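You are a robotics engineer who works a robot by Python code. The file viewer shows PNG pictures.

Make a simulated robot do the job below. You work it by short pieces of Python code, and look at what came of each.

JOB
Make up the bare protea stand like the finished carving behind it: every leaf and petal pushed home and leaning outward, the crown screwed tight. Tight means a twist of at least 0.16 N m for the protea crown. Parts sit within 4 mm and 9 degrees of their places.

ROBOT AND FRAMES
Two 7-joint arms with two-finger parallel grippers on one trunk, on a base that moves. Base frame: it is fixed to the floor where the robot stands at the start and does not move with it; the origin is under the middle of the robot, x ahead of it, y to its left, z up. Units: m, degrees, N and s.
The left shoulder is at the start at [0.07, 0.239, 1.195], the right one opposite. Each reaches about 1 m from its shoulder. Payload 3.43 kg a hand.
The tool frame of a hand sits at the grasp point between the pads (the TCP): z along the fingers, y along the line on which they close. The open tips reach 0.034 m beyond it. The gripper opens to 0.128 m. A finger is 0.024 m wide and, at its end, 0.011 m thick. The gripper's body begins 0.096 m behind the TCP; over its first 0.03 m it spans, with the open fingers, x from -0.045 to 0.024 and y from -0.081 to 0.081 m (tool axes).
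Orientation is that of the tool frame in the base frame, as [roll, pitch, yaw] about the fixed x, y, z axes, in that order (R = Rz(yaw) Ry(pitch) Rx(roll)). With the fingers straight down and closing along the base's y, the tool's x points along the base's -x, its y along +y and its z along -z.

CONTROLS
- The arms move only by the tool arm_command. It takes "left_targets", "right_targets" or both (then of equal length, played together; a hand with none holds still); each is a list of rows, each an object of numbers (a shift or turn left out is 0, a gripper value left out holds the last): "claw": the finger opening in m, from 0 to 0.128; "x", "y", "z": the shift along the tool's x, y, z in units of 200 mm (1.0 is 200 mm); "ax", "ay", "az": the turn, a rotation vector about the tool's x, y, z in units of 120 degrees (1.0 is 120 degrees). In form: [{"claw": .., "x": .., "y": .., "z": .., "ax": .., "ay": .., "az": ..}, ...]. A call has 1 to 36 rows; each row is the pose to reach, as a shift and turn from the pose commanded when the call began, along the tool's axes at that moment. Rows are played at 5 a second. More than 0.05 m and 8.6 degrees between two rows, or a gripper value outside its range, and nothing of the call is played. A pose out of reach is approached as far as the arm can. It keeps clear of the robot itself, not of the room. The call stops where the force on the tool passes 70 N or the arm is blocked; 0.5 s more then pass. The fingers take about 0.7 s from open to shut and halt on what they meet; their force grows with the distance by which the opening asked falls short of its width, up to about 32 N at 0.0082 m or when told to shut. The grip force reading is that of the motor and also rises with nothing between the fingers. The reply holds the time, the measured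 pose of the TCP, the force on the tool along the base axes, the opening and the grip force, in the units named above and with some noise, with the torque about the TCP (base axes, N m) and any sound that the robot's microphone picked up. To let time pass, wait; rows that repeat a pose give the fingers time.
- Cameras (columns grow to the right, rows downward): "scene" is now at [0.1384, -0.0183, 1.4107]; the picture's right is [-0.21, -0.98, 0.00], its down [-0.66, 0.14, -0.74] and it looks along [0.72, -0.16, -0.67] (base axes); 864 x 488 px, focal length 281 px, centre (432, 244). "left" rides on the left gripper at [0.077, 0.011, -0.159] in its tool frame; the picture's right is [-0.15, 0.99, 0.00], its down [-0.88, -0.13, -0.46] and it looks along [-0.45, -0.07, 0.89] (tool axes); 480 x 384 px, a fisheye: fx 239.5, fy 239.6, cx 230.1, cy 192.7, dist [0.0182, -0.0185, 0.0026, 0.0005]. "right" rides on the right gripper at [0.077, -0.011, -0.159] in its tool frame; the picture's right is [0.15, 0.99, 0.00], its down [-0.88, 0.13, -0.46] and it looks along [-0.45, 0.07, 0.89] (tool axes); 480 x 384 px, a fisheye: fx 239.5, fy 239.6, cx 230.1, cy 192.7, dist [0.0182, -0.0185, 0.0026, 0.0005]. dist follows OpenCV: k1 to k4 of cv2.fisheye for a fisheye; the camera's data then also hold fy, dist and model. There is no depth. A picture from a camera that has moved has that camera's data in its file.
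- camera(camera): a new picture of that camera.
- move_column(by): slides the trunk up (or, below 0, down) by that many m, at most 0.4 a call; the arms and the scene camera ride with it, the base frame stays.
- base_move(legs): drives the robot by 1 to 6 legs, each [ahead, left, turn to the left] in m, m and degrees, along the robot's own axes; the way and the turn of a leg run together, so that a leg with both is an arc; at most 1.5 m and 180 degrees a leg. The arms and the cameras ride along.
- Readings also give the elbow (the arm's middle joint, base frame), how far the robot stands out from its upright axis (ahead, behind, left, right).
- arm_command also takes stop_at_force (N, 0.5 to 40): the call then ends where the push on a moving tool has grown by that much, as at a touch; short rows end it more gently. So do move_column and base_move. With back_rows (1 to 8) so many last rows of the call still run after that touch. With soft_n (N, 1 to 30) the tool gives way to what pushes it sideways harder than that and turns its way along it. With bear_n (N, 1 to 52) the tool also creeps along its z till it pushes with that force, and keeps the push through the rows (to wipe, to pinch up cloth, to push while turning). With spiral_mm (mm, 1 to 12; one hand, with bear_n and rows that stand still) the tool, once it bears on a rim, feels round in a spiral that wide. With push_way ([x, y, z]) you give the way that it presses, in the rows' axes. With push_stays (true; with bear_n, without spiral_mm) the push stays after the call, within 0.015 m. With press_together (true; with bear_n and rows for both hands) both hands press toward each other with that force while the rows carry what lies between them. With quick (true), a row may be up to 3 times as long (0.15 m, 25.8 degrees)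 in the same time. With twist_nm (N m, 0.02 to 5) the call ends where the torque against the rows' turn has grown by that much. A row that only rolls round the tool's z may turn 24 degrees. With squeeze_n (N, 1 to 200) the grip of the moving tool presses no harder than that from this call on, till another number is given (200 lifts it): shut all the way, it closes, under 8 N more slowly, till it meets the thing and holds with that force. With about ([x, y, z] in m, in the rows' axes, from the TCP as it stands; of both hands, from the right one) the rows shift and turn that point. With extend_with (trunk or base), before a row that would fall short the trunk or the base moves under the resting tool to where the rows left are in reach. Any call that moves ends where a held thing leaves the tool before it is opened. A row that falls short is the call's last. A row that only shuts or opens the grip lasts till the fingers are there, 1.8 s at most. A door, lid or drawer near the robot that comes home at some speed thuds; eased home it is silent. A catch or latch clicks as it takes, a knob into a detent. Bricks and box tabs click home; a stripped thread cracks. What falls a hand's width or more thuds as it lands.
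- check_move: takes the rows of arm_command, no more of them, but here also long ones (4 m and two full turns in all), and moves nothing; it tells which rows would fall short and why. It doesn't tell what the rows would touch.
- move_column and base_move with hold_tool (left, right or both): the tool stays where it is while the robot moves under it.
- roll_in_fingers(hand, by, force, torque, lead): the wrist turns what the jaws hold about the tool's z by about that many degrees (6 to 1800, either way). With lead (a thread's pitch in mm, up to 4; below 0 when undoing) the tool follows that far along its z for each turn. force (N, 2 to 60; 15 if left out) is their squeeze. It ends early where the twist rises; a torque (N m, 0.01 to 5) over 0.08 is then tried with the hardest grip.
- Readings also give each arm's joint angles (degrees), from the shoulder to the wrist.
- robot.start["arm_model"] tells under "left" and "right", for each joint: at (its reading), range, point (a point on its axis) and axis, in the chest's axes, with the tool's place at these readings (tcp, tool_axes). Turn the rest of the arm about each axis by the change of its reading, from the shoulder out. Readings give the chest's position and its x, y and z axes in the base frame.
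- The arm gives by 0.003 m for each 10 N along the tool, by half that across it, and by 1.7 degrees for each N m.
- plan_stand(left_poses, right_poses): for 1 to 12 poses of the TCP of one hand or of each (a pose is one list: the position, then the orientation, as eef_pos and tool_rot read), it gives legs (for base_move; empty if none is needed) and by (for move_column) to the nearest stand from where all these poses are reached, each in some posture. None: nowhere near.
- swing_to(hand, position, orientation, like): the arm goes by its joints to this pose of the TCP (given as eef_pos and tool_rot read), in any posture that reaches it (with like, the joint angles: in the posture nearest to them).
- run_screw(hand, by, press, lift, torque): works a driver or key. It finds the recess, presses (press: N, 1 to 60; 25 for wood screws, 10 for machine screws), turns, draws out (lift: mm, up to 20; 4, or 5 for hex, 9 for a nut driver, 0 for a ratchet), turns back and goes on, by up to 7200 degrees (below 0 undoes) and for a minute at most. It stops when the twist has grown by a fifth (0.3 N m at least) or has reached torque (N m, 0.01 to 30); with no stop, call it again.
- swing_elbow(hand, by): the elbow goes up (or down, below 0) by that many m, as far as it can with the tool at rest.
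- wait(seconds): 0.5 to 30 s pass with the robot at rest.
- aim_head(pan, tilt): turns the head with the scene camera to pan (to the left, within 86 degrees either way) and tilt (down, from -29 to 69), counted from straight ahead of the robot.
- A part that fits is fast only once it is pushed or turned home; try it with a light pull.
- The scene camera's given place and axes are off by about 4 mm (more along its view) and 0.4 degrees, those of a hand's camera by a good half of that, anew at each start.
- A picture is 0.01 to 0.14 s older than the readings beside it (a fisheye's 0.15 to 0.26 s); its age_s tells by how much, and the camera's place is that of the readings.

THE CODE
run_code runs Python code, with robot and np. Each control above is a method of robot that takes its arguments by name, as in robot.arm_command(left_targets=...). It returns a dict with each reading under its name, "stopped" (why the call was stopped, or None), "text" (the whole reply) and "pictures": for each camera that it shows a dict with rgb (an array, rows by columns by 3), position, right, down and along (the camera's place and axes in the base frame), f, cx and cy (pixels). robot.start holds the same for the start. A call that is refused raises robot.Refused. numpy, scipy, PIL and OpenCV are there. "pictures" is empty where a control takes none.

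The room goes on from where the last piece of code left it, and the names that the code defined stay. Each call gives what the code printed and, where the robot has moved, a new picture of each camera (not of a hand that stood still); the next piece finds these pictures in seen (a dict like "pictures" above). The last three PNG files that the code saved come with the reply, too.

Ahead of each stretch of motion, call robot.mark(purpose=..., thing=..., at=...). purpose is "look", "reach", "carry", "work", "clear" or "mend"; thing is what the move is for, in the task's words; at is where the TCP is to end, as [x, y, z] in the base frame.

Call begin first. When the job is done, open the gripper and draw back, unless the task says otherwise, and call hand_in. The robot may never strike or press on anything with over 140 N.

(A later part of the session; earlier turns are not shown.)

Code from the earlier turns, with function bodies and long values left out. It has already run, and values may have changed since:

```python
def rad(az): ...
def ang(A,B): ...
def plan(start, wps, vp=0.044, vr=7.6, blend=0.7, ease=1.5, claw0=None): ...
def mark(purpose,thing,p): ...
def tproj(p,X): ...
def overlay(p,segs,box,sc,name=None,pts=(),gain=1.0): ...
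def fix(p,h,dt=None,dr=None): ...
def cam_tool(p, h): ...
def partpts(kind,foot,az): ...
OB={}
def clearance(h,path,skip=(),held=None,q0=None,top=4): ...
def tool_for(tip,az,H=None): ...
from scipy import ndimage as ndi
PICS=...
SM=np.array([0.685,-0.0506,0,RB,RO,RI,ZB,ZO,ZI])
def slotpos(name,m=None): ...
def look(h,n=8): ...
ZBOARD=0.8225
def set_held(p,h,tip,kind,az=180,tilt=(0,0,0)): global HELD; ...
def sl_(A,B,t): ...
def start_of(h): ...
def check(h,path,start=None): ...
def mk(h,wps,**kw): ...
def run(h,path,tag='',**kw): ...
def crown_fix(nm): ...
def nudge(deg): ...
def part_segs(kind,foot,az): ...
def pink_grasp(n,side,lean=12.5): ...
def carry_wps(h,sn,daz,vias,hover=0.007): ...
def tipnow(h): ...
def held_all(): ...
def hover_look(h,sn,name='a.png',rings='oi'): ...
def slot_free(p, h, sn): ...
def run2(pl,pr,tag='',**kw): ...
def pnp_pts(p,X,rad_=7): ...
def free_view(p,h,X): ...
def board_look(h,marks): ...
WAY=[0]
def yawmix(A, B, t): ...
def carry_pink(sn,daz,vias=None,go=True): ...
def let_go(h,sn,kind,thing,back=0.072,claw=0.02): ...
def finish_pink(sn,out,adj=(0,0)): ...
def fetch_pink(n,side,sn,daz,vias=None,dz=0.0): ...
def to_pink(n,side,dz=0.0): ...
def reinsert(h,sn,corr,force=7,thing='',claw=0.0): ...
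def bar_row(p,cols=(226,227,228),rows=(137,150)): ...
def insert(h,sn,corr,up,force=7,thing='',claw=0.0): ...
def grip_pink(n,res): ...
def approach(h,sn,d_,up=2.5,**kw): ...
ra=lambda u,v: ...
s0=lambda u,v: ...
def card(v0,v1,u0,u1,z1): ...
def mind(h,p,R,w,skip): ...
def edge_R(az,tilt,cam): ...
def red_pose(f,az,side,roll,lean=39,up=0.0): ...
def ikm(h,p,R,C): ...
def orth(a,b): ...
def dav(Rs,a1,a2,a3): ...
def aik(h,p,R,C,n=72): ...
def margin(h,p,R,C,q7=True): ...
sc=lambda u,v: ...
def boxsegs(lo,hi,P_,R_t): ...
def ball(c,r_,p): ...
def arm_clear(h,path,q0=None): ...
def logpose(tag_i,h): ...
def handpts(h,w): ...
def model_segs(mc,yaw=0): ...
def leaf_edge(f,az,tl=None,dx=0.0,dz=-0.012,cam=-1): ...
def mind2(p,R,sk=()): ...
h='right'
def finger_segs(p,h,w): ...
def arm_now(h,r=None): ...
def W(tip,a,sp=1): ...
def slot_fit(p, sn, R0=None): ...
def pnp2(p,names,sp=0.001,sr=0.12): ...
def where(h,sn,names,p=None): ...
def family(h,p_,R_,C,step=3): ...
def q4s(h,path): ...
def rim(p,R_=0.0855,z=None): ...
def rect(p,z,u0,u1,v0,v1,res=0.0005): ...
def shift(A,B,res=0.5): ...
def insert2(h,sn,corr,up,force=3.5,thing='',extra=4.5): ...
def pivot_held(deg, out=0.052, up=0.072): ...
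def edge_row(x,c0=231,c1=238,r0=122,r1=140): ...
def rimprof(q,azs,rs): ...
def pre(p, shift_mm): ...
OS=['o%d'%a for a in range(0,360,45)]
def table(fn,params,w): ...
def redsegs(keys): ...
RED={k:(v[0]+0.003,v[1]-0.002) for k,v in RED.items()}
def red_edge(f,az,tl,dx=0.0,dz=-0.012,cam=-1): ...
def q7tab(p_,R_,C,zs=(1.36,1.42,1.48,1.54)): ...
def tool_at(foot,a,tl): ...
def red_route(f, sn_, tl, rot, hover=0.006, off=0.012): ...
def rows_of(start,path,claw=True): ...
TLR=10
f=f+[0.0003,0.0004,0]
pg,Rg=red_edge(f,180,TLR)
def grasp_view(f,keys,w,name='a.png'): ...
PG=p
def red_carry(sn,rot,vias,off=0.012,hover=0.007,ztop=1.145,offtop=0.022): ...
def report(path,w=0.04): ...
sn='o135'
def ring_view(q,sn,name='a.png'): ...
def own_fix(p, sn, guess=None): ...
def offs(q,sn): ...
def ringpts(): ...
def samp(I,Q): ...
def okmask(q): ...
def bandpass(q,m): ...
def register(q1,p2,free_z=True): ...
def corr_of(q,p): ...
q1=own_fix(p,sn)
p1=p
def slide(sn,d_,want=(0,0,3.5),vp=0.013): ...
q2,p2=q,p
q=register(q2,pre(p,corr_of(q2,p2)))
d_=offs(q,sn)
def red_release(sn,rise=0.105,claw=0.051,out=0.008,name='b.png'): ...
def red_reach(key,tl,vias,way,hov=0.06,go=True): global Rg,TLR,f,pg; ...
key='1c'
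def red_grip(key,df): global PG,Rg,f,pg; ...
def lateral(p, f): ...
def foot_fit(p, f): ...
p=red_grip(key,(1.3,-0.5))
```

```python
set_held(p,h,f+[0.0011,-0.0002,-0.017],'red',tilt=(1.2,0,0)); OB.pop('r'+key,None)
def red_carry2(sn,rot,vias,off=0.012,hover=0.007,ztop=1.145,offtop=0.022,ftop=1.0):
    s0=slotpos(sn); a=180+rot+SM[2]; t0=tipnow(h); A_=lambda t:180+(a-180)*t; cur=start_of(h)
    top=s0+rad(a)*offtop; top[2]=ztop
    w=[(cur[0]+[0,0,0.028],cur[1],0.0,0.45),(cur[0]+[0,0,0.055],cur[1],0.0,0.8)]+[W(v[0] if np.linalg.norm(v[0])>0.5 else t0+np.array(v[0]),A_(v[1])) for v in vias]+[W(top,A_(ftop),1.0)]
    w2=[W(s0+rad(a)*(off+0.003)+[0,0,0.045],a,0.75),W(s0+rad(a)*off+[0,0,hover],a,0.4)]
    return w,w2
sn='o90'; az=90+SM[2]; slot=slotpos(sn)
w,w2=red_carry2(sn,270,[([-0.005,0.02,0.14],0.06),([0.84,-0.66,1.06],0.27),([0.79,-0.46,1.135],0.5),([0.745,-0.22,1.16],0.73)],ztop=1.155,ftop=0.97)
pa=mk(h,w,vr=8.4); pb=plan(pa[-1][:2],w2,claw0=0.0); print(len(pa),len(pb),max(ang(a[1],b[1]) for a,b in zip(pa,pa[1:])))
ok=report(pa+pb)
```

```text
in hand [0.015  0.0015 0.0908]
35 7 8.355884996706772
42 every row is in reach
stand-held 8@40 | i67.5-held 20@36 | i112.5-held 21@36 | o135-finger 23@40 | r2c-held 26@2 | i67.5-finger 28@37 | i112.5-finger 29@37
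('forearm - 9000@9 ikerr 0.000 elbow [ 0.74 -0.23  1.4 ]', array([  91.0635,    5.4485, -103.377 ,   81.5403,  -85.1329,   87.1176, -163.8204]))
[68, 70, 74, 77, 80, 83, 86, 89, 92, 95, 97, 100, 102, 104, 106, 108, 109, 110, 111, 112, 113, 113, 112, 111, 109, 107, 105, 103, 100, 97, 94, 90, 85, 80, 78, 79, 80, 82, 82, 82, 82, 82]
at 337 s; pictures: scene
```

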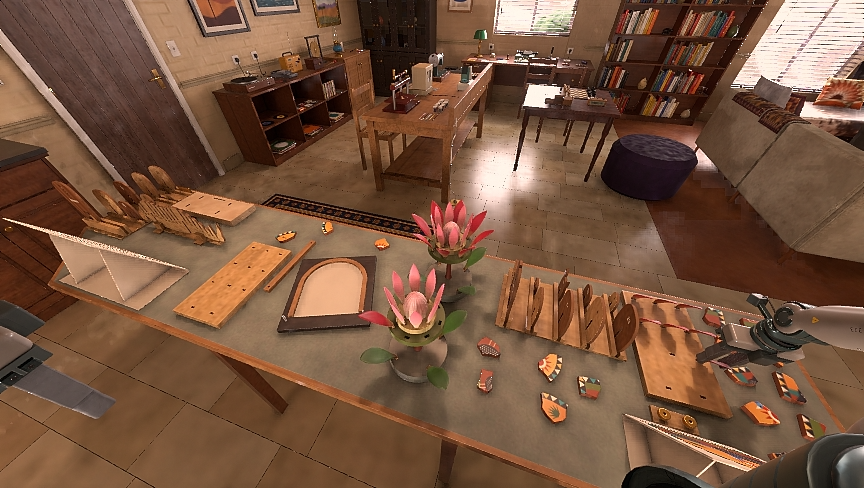

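```python
def do_carry(pa,w2):
    global p,p1,q1,d_
    mark('carry','red petal',tool_for(slot+[0,0,0.004],az)[0])
    r=run(h,pa,'carry '+key)
    if r['stopped']: return
    if w2:
        pb=mk(h,w2); t_=check(h,pb); assert 'every row' in t_,t_
        r=run(h,pb,'lower '+key)
    print(arm_now(h)); nm,p=look(h); p1=p; q1=own_fix(p,sn); print(nm,'reading off by',np.round(corr_of(q1,p1),1)); d_=offs(q1,sn); ring_view(q1,sn)
do_carry(pa,w2)
```

```text
carry 1c | stopped: None | t 344.6 | p [0.6892 0.0637 1.2404] err mm [ 0.1  0.7 -1.4] deg 0.2 | F [-0.6  0.2  0.1] | w 0.0395 32.2 | q [97.4, 6.0, -89.1, 80.0, -80.2, 102.3, -156.5] 
lower 1c | stopped: None | t 347.2 | p [0.6825 0.0535 1.0956] err mm [-2.2  0.1  1.4] deg 0.1 | F [ 0.3  0.4 -0.8] | w 0.0395 32.0 | q [86.9, 7.0, -96.8, 84.0, -90.5, 92.5, -162.0] 
([(166, 'i67.5'), (167, 'i112.5')], array([ 0.74, -0.24,  1.38]))
R107 reading off by [-1.2  2.   0. ]
tip-slot (out,tan,up) [13.7  2.5  8.1] | tilt [-0.1  0.1  0.1]
at 347 s; pictures: scene, right, a.png
```

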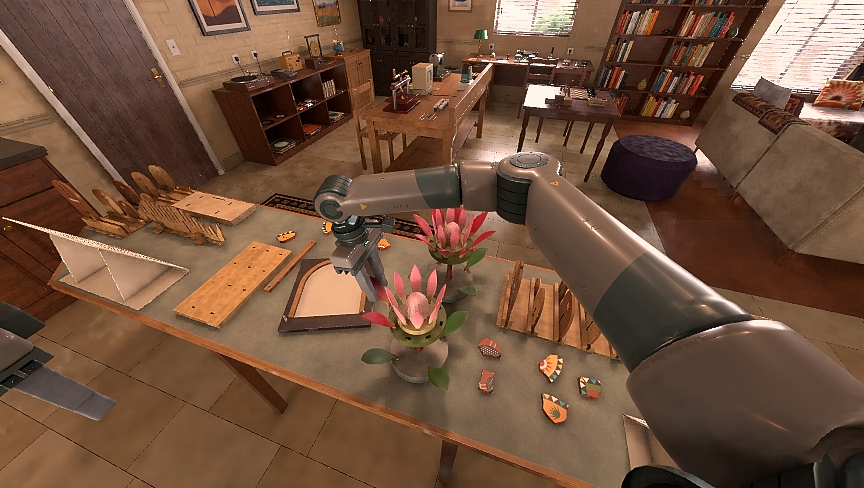

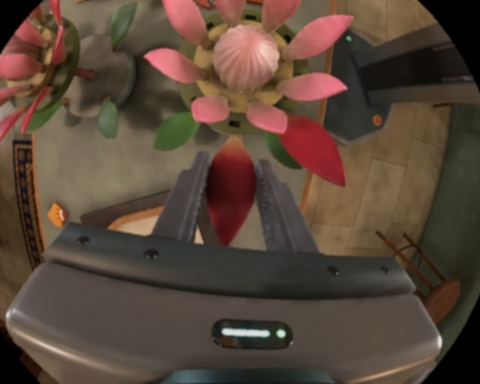

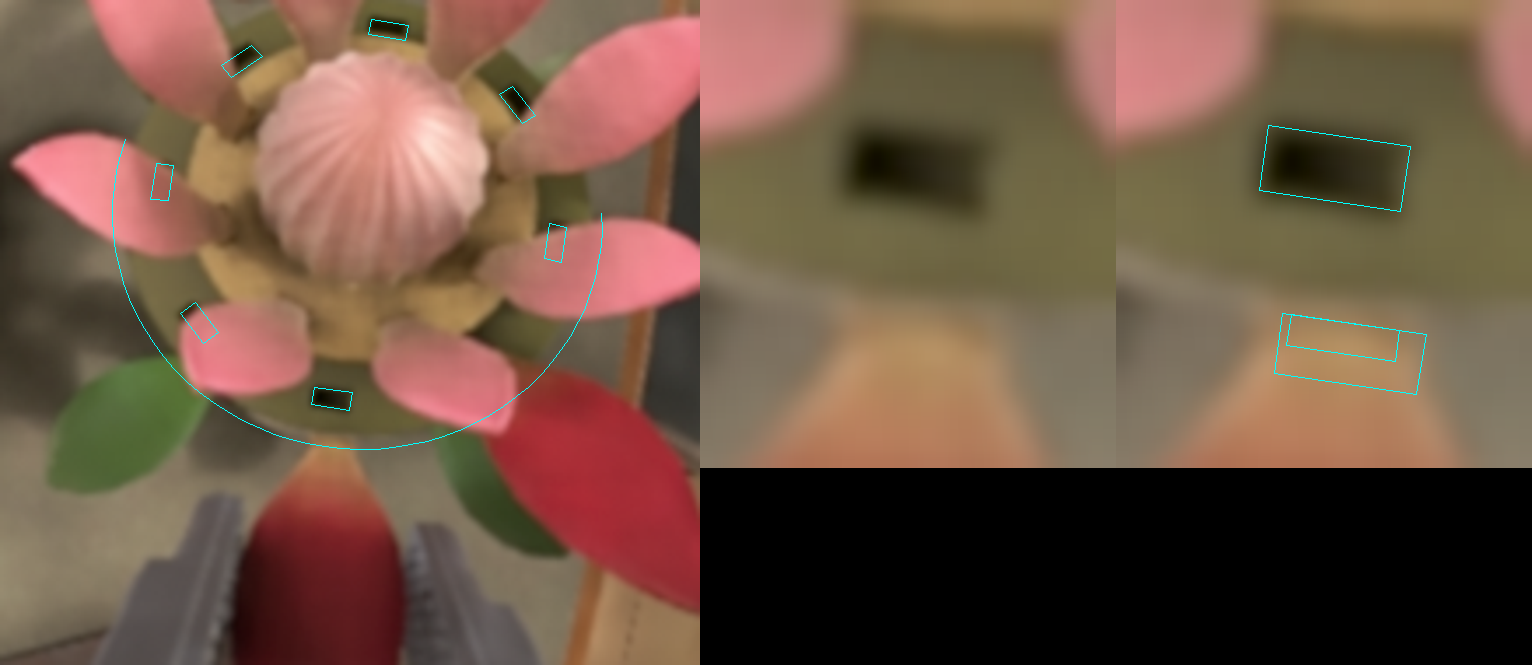

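```python
def over(want=(0,0,3.5)):
    global p,q,d_
    r=slide(sn,d_,want); nm,p=look(h); q=register(q1,pre(p,corr_of(q1,p1))); d_=offs(q,sn); ring_view(q,sn)
over((0,0.2,3.5))
```

```text
over o90 | stopped: None | t 348.3 | p [0.6844 0.0393 1.0904] err mm [-0.3 -0.5 -0.6] deg 0.2 | F [-0.6  0.2  0. ] | w 0.0395 31.8 | q [86.7, 8.8, -97.0, 86.5, -90.9, 92.1, -161.3] 
register: n 2401 shift mm [ 0.88 -0.67  0.41] rms 0.056 of 0.149
tip-slot (out,tan,up) [-0.8 -0.1  4. ] | tilt [-0.1  0.   0. ]
at 348 s; pictures: scene, right, a.png
```

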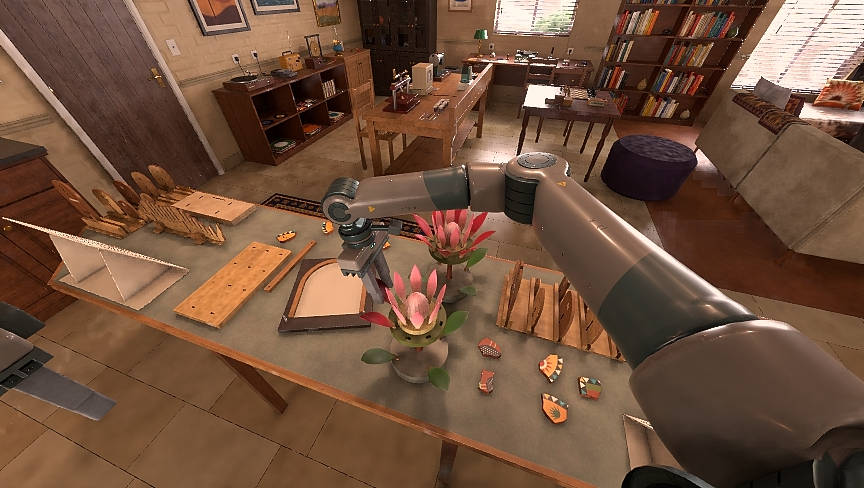

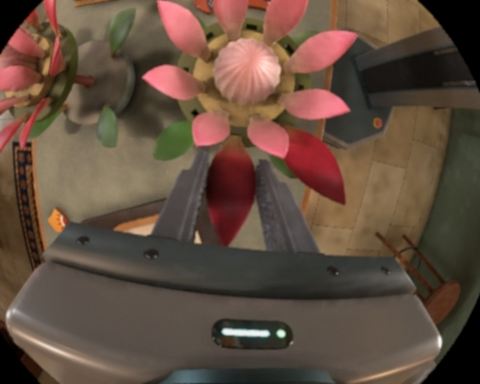

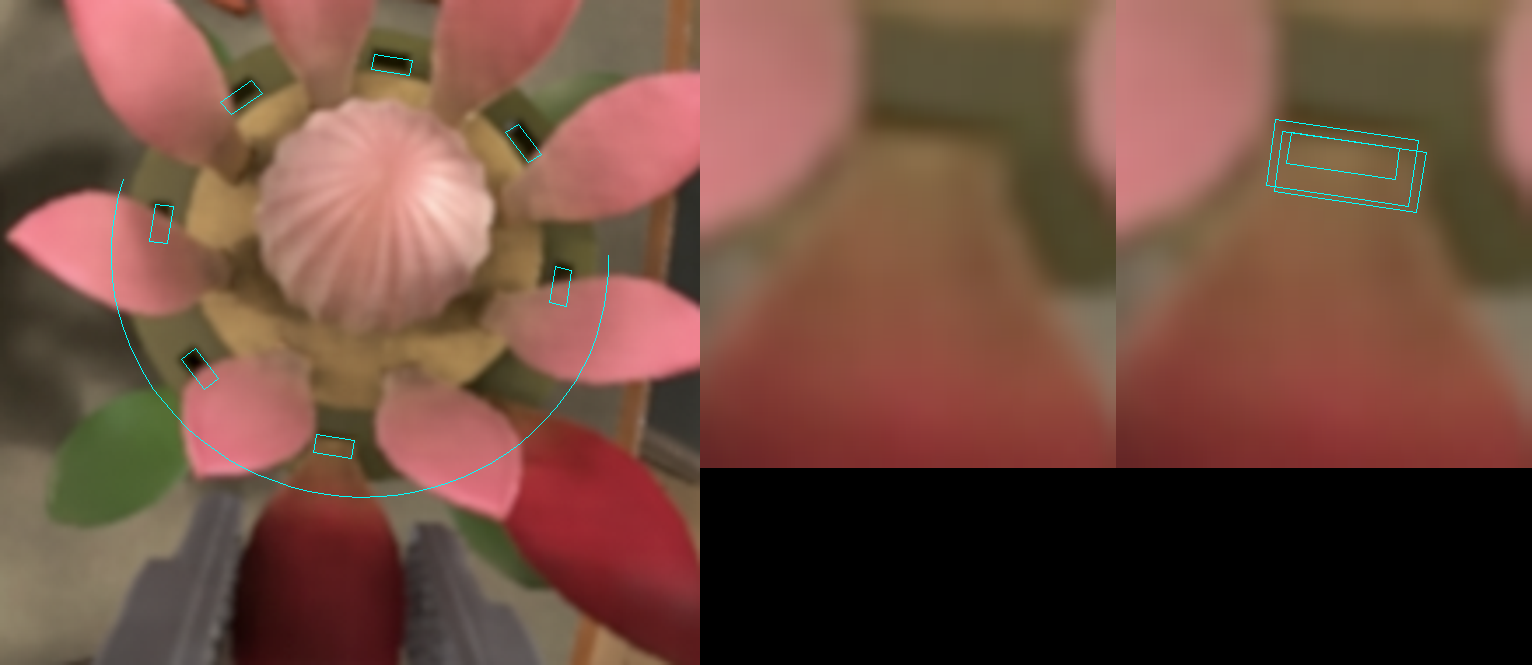

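```python
def put(corr,force=4):
    global p,q,d_,q2,p2
    q2,p2=q,p; insert2(h,sn,corr,d_[2],force=force,thing='red petal')
    nm,p=look(h); q=register(q2,pre(p,corr_of(q2,p2))); d_=offs(q,sn); ring_view(q,sn); return d_[2]<-15.5
print(put((0.5,0.1)))
```

```text
insert o90 stopped in row 12 (right hand) of 12 | t 351.3 | tip-slot (out,tan,up) [ -0.6  -1.1 -19. ] | went down 22.1 of 21.0 | F [1.1 1.1 0.4] | w 0.0395
register: n 2946 shift mm [-0.93 -0.96 -0.15] rms 0.067 of 0.153
tip-slot (out,tan,up) [ -0.5   0.5 -18.4] | tilt [ 0.2 -0.1 -0.1]
True
at 351 s; pictures: scene, right, a.png
```

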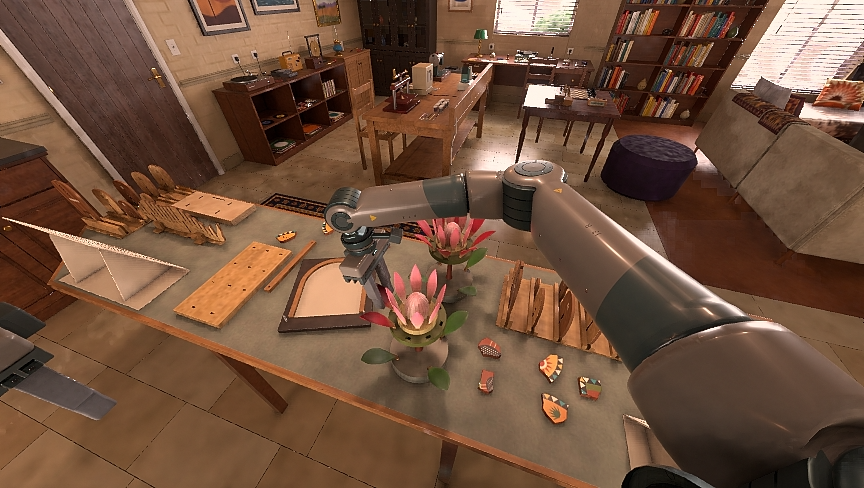

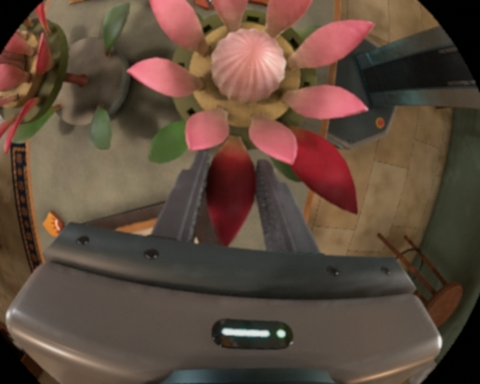

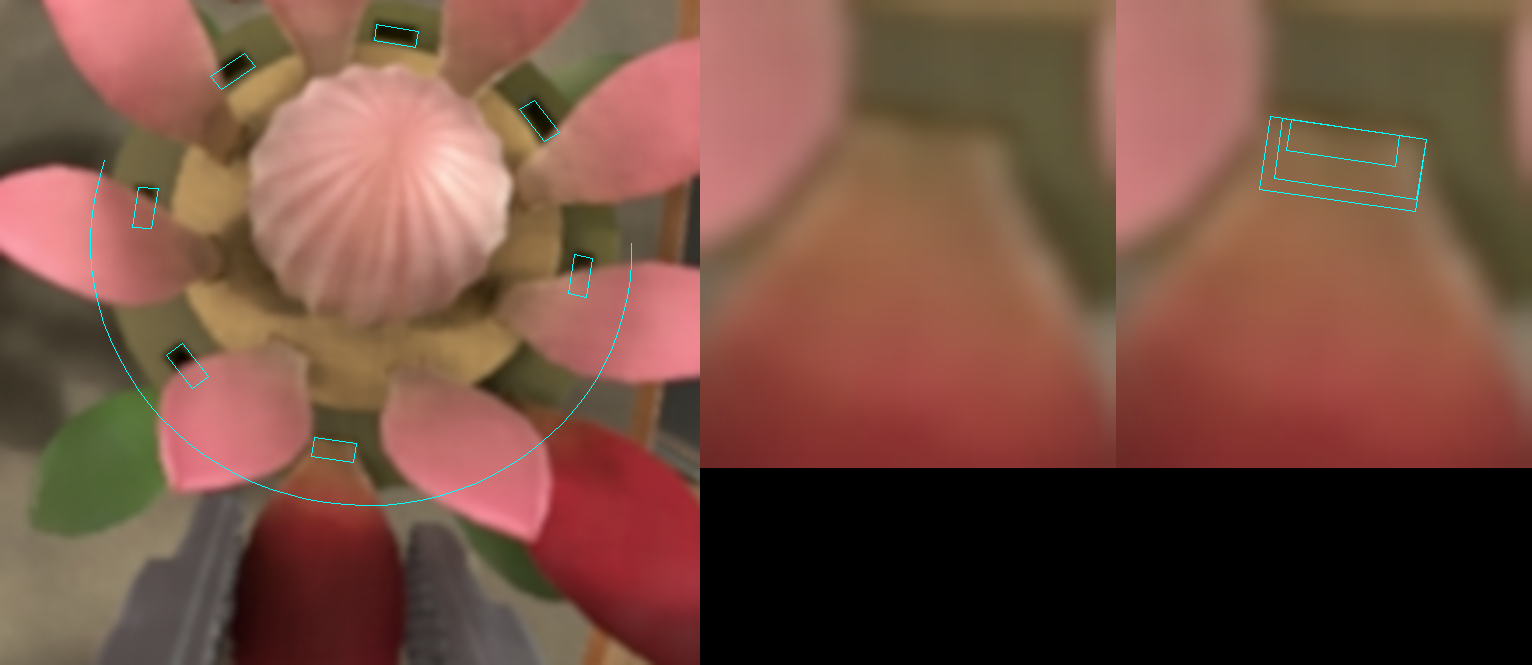

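```python
def red_reach(key,tl,vias,way,hov=0.06,go=True,fl=0.97):
    global f,pg,Rg,TLR
    TLR=tl; f=np.r_[RED[key],ZBOARD]; pg,Rg=red_edge(f,180,tl); cur=start_of(h); WAY[0]=way
    w=[(np.array(v[0]),yawmix(cur[1],Rg,v[1]),0.049) for v in vias]+[(pg+[-0.008,0.012,hov+0.065],yawmix(cur[1],Rg,fl),0.049),(pg+[0,0,hov],Rg,0.049,0.7)]
    path=mk(h,w,vr=8.4); ok=report(path)
    if go and ok and len(path)<=36:
        mark('reach','red petal',pg); run(h,path,'to '+key); print(arm_now(h)); p=grasp_view(f,[key],0.049); print('foot',foot_fit(p,f)); return p
red_release(sn)
key='2c'
p=red_reach(key,12,[([0.745,-0.13,1.225],0.2),([0.80,-0.36,1.21],0.46),([0.87,-0.62,1.15],0.73)],-1)
```

```text
every row is in reach | o90-finger 5@3 | o135-finger 10@3 | i67.5-finger 19@5
release o90 | stopped: None | t 354.0 | p [0.6844 0.0473 1.1746] err mm [-1.6 -1.2  1.3] deg 0.2 | F [-0.4 -0.   0.2] | w 0.0505 0.1 | q [92.8, 8.3, -92.7, 86.0, -85.1, 97.7, -161.5] 
register: n 1763 shift mm [0.23 0.76 0.  ] rms 0.098 of 0.167
35 every row is in reach
r2c-finger 22@33 | r2b-finger 26@33 | i22.5-finger 37@1 | i112.5-finger 39@1 | i67.5-finger 45@1 | r3c-finger 46@33 | i337.5-finger 48@2
('forearm - 9000@9 ikerr 0.000 elbow [ 0.63 -0.76  1.35]', array([ 51.7378,  82.8752, -90.1792,  51.6104, -65.2502,  46.14  ,  -9.2041]))
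[86, 89, 92, 95, 97, 100, 102, 104, 106, 108, 109, 111, 112, 112, 113, 113, 112, 112, 111, 109, 107, 105, 103, 100, 97, 94, 90, 85, 81, 75, 69, 63, 58, 54, 52]
to 2c | stopped: None | t 362.3 | p [ 0.9658 -0.8347  0.9523] err mm [ 0.8 -1.7  0.1] deg 0.3 | F [-0.1  0.4  0.8] | w 0.0492 0.1 | q [75.3, 83.3, -119.1, 53.6, -59.1, 42.9, -10.2] 
([(219, 'r2c'), (228, 'r2b')], array([ 0.64, -0.77,  1.37]))
R111 [230.8936 137.5617] (214, 121, 246, 153)
foot [0.6 2. ]
at 362 s; pictures: scene, right, b.png, a.png
```

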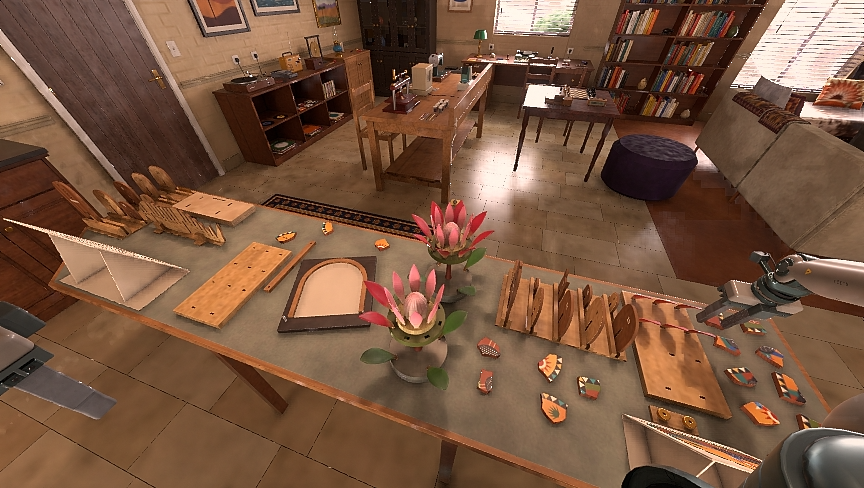

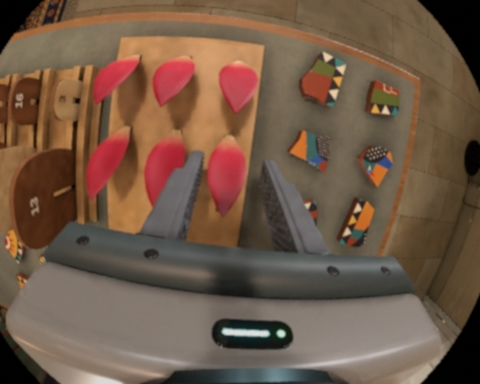

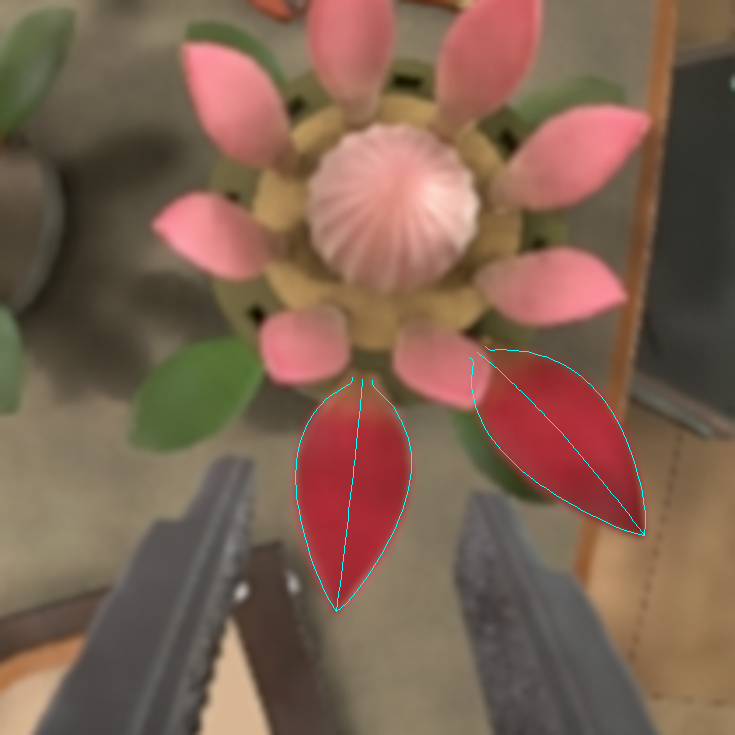

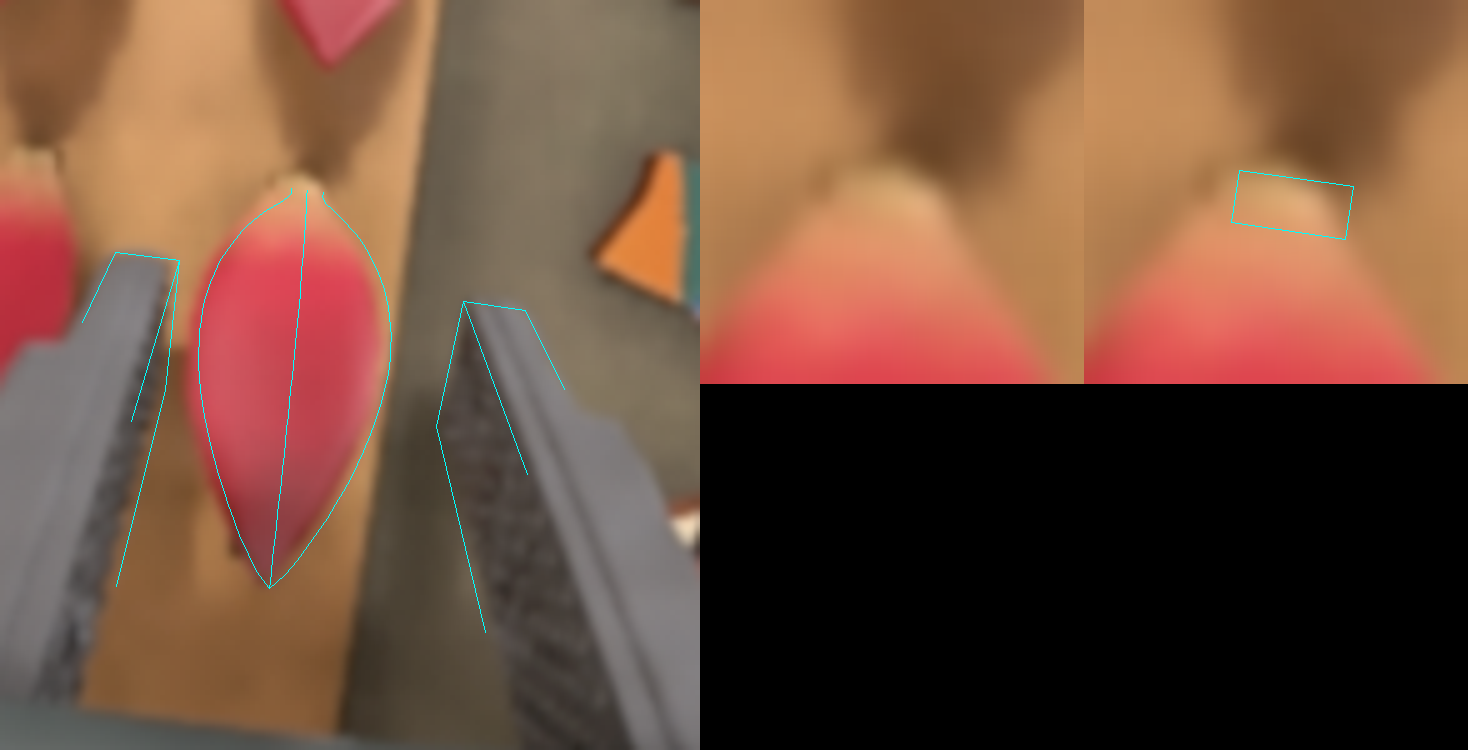

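```python
p=red_grip(key,(0.6,1.6))
```

```text
down on 2c | stopped: None | t 363.7 | p [ 0.9657 -0.8297  0.8928] err mm [0.1 1.7 0.6] deg 0.3 | F [-0.1  0.2  0.8] | w 0.0492 0.0 | q [62.5, 76.8, -117.3, 45.9, -44.7, 37.5, -18.6] 
lateral offset mm -2.2
close on 2c | stopped: None | t 364.5 | p [ 0.9657 -0.8294  0.8929] err mm [0.  0.3 0.1] deg 0.3 | F [-0.9 -0.2  0.1] | w 0.0394 32.1 | q [62.6, 76.8, -117.4, 46.0, -45.0, 37.6, -18.4] 
R113 [236.4351 138.5374] (220, 122, 252, 154)
foot [1.2 1.8]
at 365 s; pictures: scene, right, a.png
```

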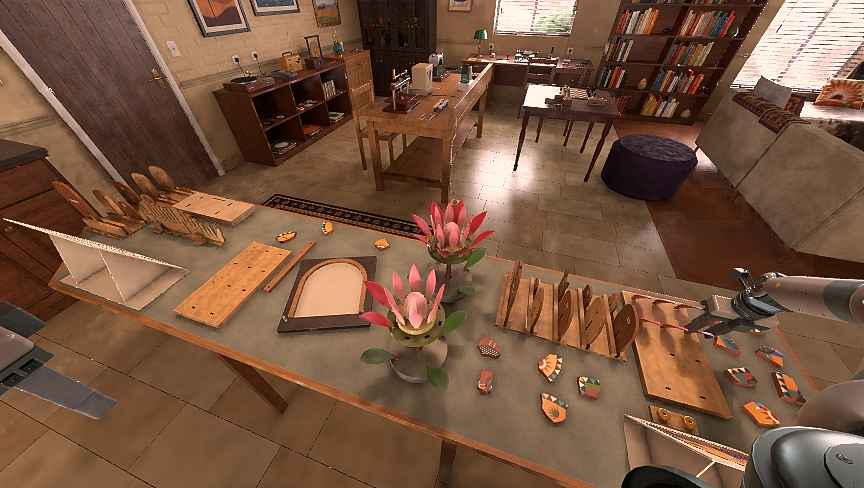

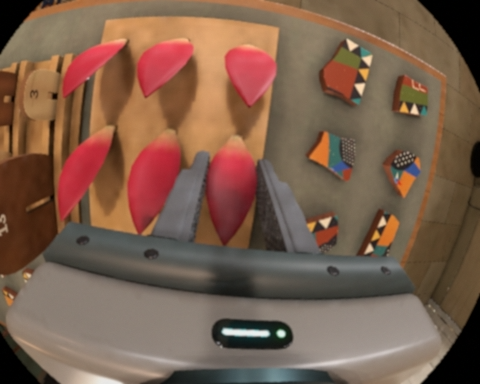

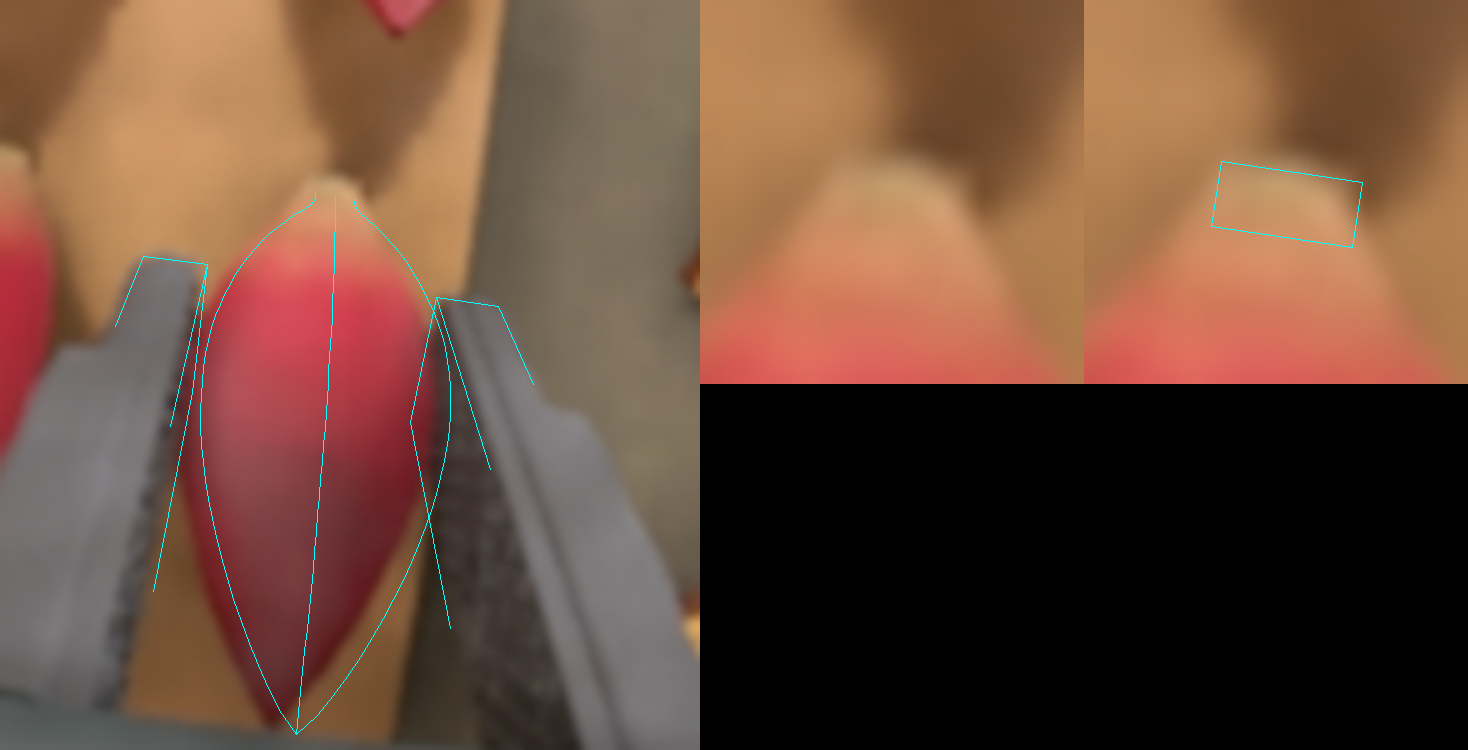

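```python
set_held(p,h,f+[0.0012,0.0002,-0.017],'red',tilt=(1.4,0,0)); OB.pop('r'+key,None)
sn='o45'; az=45+SM[2]; slot=slotpos(sn)
w,w2=red_carry2(sn,225,[([-0.01,0.02,0.145],0.05),([0.90,-0.66,1.07],0.28),([0.82,-0.46,1.14],0.52),([0.765,-0.22,1.16],0.76)],ztop=1.155,ftop=0.985)
pa=mk(h,w,vr=8.4); pb=plan(pa[-1][:2],w2,claw0=0.0); print(len(pa),len(pb))
full=mk(h,w+w2,vr=8.4); print(len(full))
if len(full)<=36: pa,w2,pb=full,None,[]
if report(pa+pb): do_carry(pa,w2)
```

```text
in hand [0.0144 0.0022 0.0923]
31 7
37
38 every row is in reach
stand-held 8@36 | i22.5-held 20@32 | i67.5-held 21@32 | o90-finger 24@36 | r2b-finger 25@1 | r3c-held 30@2 | i22.5-finger 30@33
('forearm - 9000@9 ikerr 0.000 elbow [ 0.76 -0.27  1.39]', array([  89.7874,   10.8613, -102.6474,   70.999 ,  -78.4313,   87.6819, -135.5787]))
[45, 49, 53, 58, 63, 68, 73, 78, 82, 86, 89, 92, 96, 99, 101, 103, 105, 107, 108, 108, 108, 107, 105, 103, 99, 95, 90, 85, 78, 71, 68, 69, 70, 71, 71, 71, 71, 71]
carry 2c | stopped: None | t 372.3 | p [0.7711 0.0294 1.2415] err mm [ 1.6  0.  -0.8] deg 0.3 | F [ 0.2 -0.3  0. ] | w 0.0394 31.8 | q [96.8, 11.8, -89.6, 69.8, -76.5, 103.2, -131.4] 
lower 2c | stopped: None | t 374.2 | p [0.7603 0.0231 1.0951] err mm [-0.7 -0.7  0.4] deg 0.4 | F [-0.1 -0.1 -0.5] | w 0.0394 31.9 | q [85.6, 12.6, -94.3, 73.5, -85.1, 93.0, -133.3] 
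([(163, 'i22.5'), (165, 'i337.5')], array([ 0.76, -0.28,  1.37]))
R114 reading off by [-0.5  1.3  0. ]
tip-slot (out,tan,up) [11.7  1.2  7.4] | tilt [-0.2 -0.  -0.2]
at 374 s; pictures: scene, right, a.png
```

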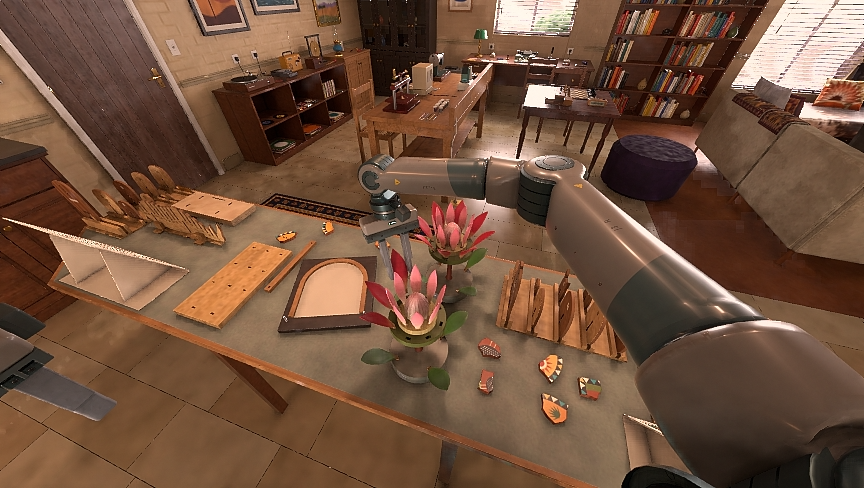

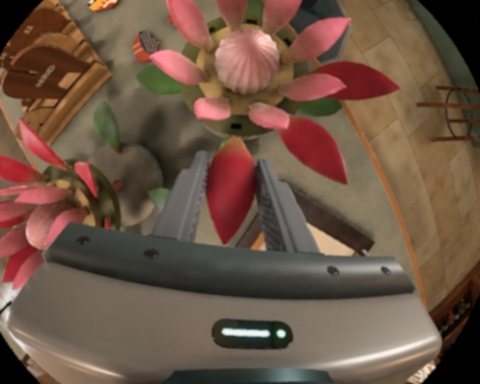

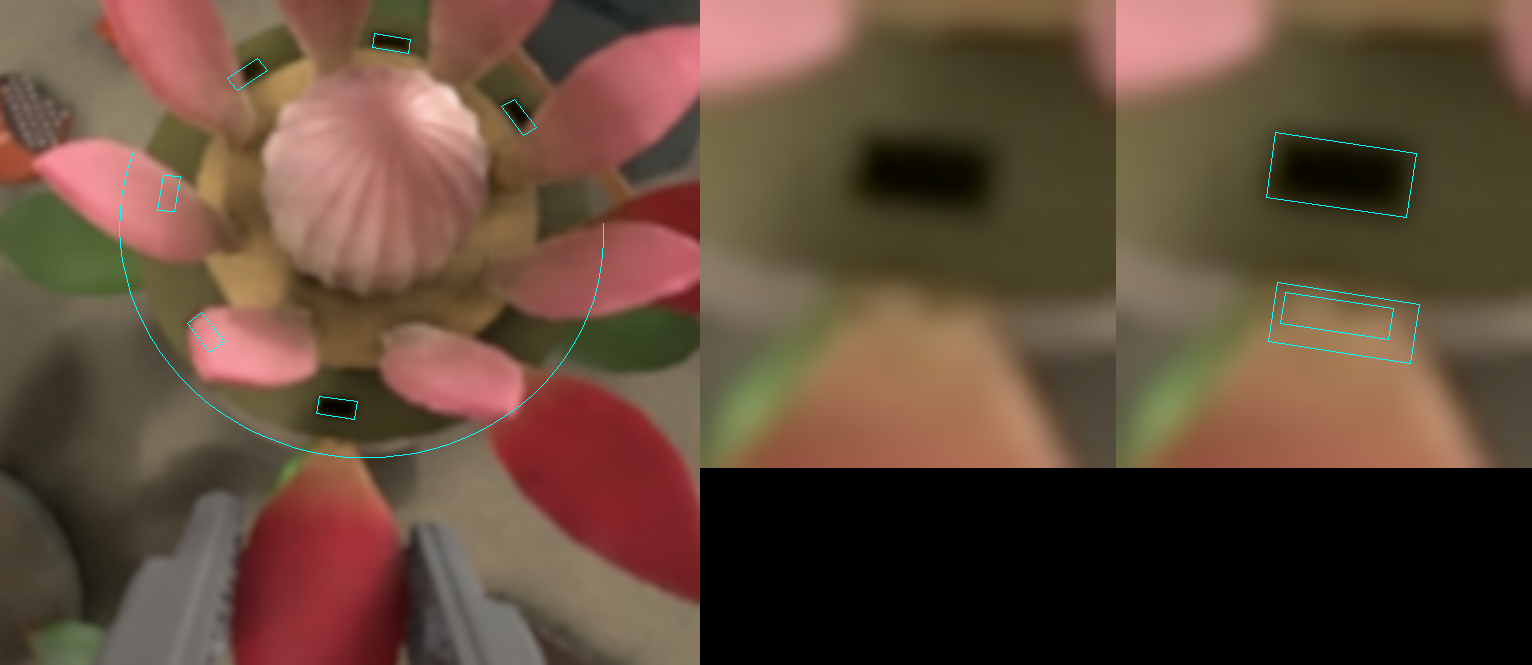

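```python
over((0.3,0.3,3.5))
```

```text
over o45 | stopped: None | t 375.1 | p [0.7525 0.0151 1.0913] err mm [-0.2  0.6  0.1] deg 0.4 | F [ 0.5 -0.9 -0.1] | w 0.0394 32.0 | q [85.3, 13.8, -94.5, 76.4, -85.4, 92.5, -131.5] 
register: n 2474 shift mm [ 1.05  0.79 -0.1 ] rms 0.050 of 0.130
tip-slot (out,tan,up) [2.2 0.9 3.4] | tilt [-0.2 -0.1 -0.2]
at 375 s; pictures: scene, right, a.png
```

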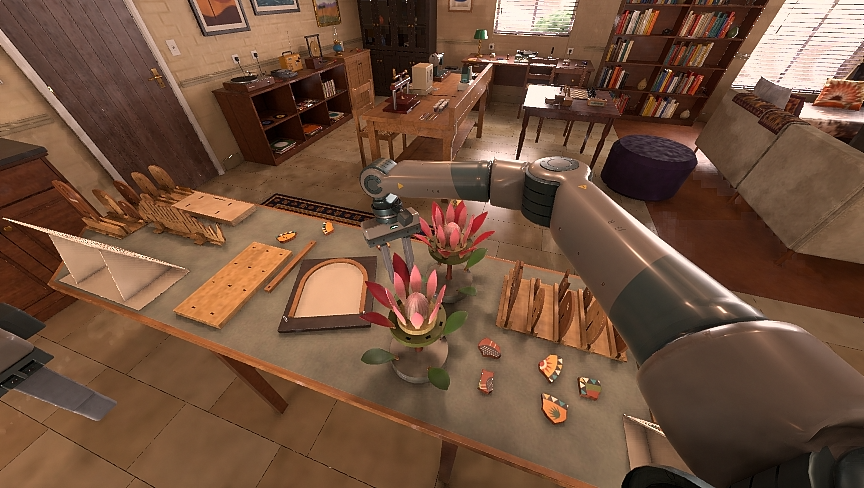

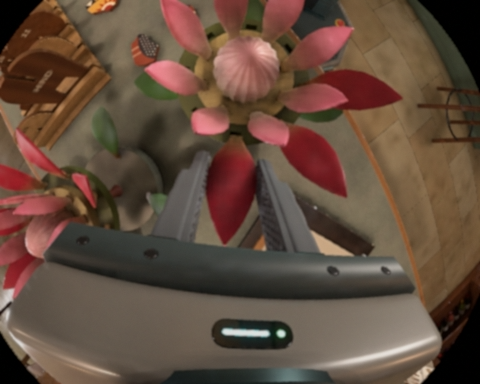

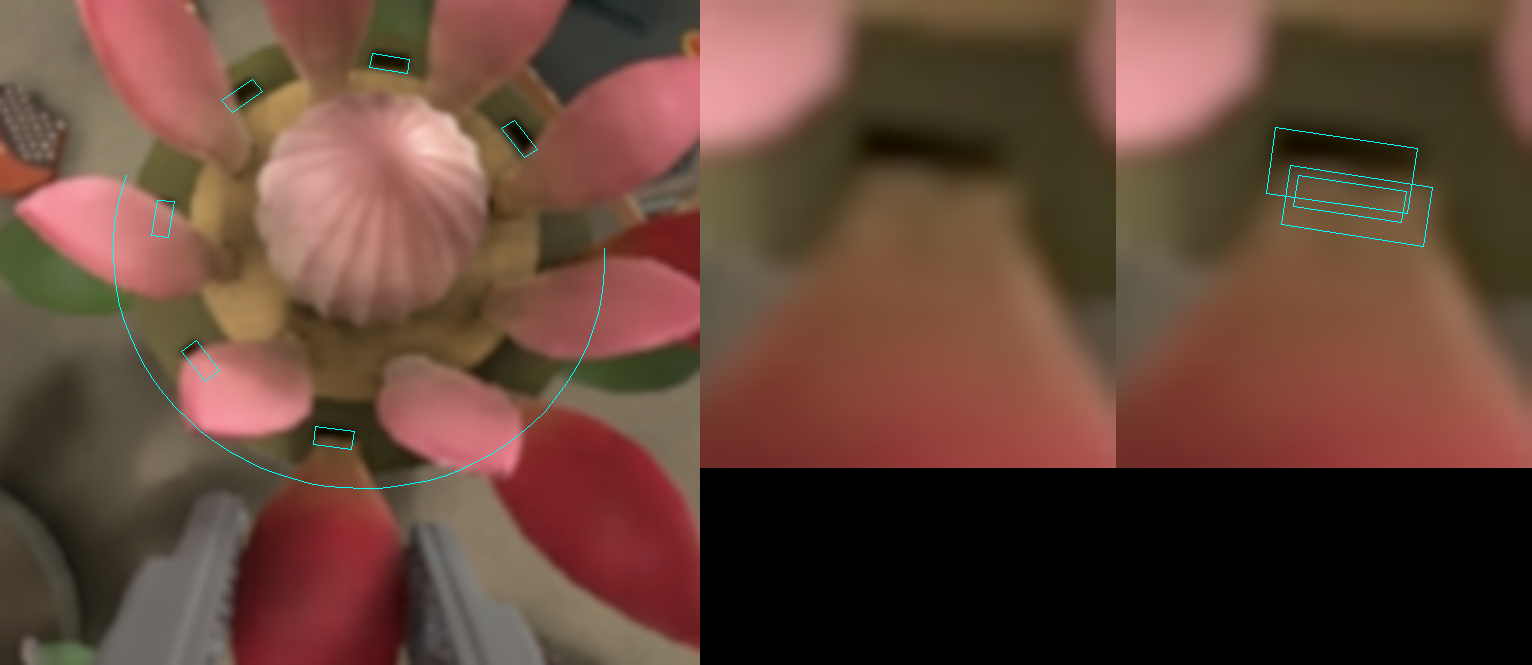

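```python
print(put((-2.0,-0.5)))
```

```text
insert o45 stopped in row 12 (right hand) of 12 | t 378.3 | tip-slot (out,tan,up) [ -2.3  -1.3 -17.6] | went down 21.3 of 20.4 | F [ 0.1 -0.4  0.6] | w 0.0394
register: n 2478 shift mm [-0.71 -0.3  -0.32] rms 0.047 of 0.142
tip-slot (out,tan,up) [ -0.8   0.1 -18.2] | tilt [-0.2 -0.  -0.2]
True
at 378 s; pictures: scene, right, a.png
```

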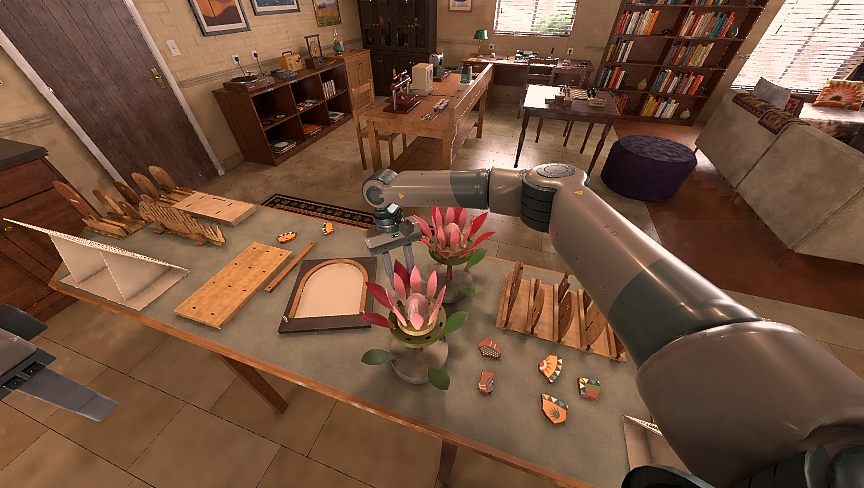

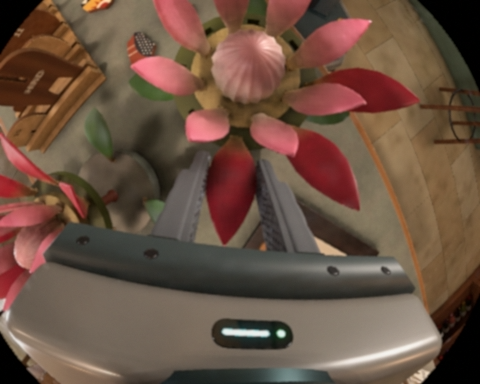

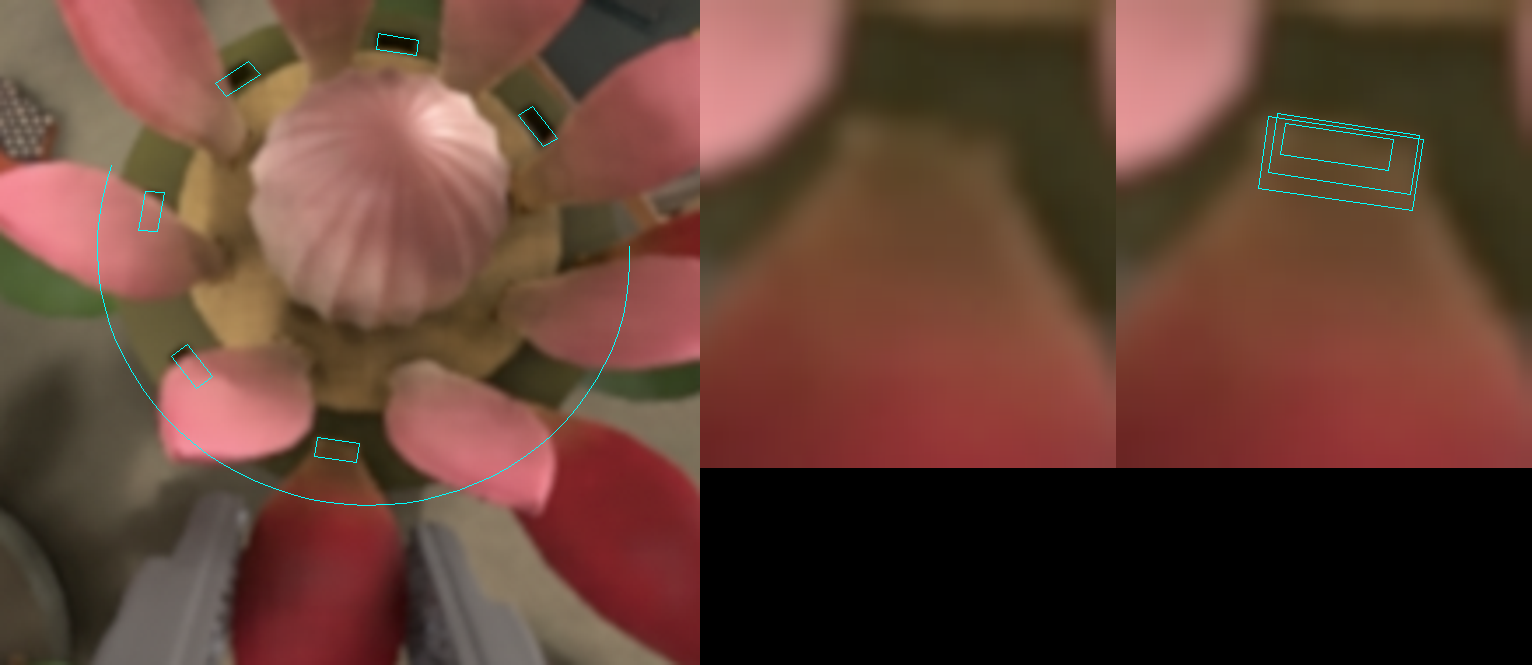

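```python
red_release(sn)
key='2b'
p=red_reach(key,11,[([0.785,-0.14,1.22],0.2),([0.82,-0.35,1.20],0.46),([0.88,-0.58,1.15],0.74)],-1)
```

```text
every row is in reach | o45-finger 6@3 | o90-finger 10@3 | i67.5-finger 20@5
release o45 | stopped: None | t 380.5 | p [0.7583 0.0202 1.1729] err mm [ 0.9  1.4 -2.1] deg 0.3 | F [-0.6  0.   0.1] | w 0.0507 0.1 | q [91.4, 13.7, -91.9, 76.0, -80.7, 97.9, -131.5] 
register: n 1317 shift mm [ 0.72 -0.86  0.  ] rms 0.100 of 0.143
30 every row is in reach
r2b-finger 22@28 | r2a-finger 26@28 | i22.5-finger 37@1 | i337.5-finger 44@1 | r3b-finger 47@28 | r3c-finger 50@28 | r3a-finger 50@28
('forearm - 9000@9 ikerr 0.000 elbow [ 0.63 -0.77  1.36]', array([ 54.8086,  83.5794, -90.0233,  63.5348, -77.8366,  46.3342,   6.8571]))
[75, 80, 85, 89, 93, 96, 99, 102, 105, 107, 109, 110, 111, 111, 111, 111, 110, 109, 107, 105, 102, 99, 95, 90, 85, 79, 74, 69, 65, 64]
to 2b | stopped: None | t 387.7 | p [ 0.9656 -0.7691  0.953 ] err mm [ 0.4 -2.1  0.7] deg 0.3 | F [ 0.6 -0.3 -0.8] | w 0.0493 0.0 | q [68.9, 83.9, -106.7, 64.5, -75.3, 44.4, 6.5] 
([(203, 'rack'), (221, 'r2b')], array([ 0.63, -0.77,  1.37]))
R118 [230.1326 134.329 ] (214, 118, 246, 150)
foot [-0.2  2. ]
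at 388 s; pictures: scene, right, b.png, a.png
```

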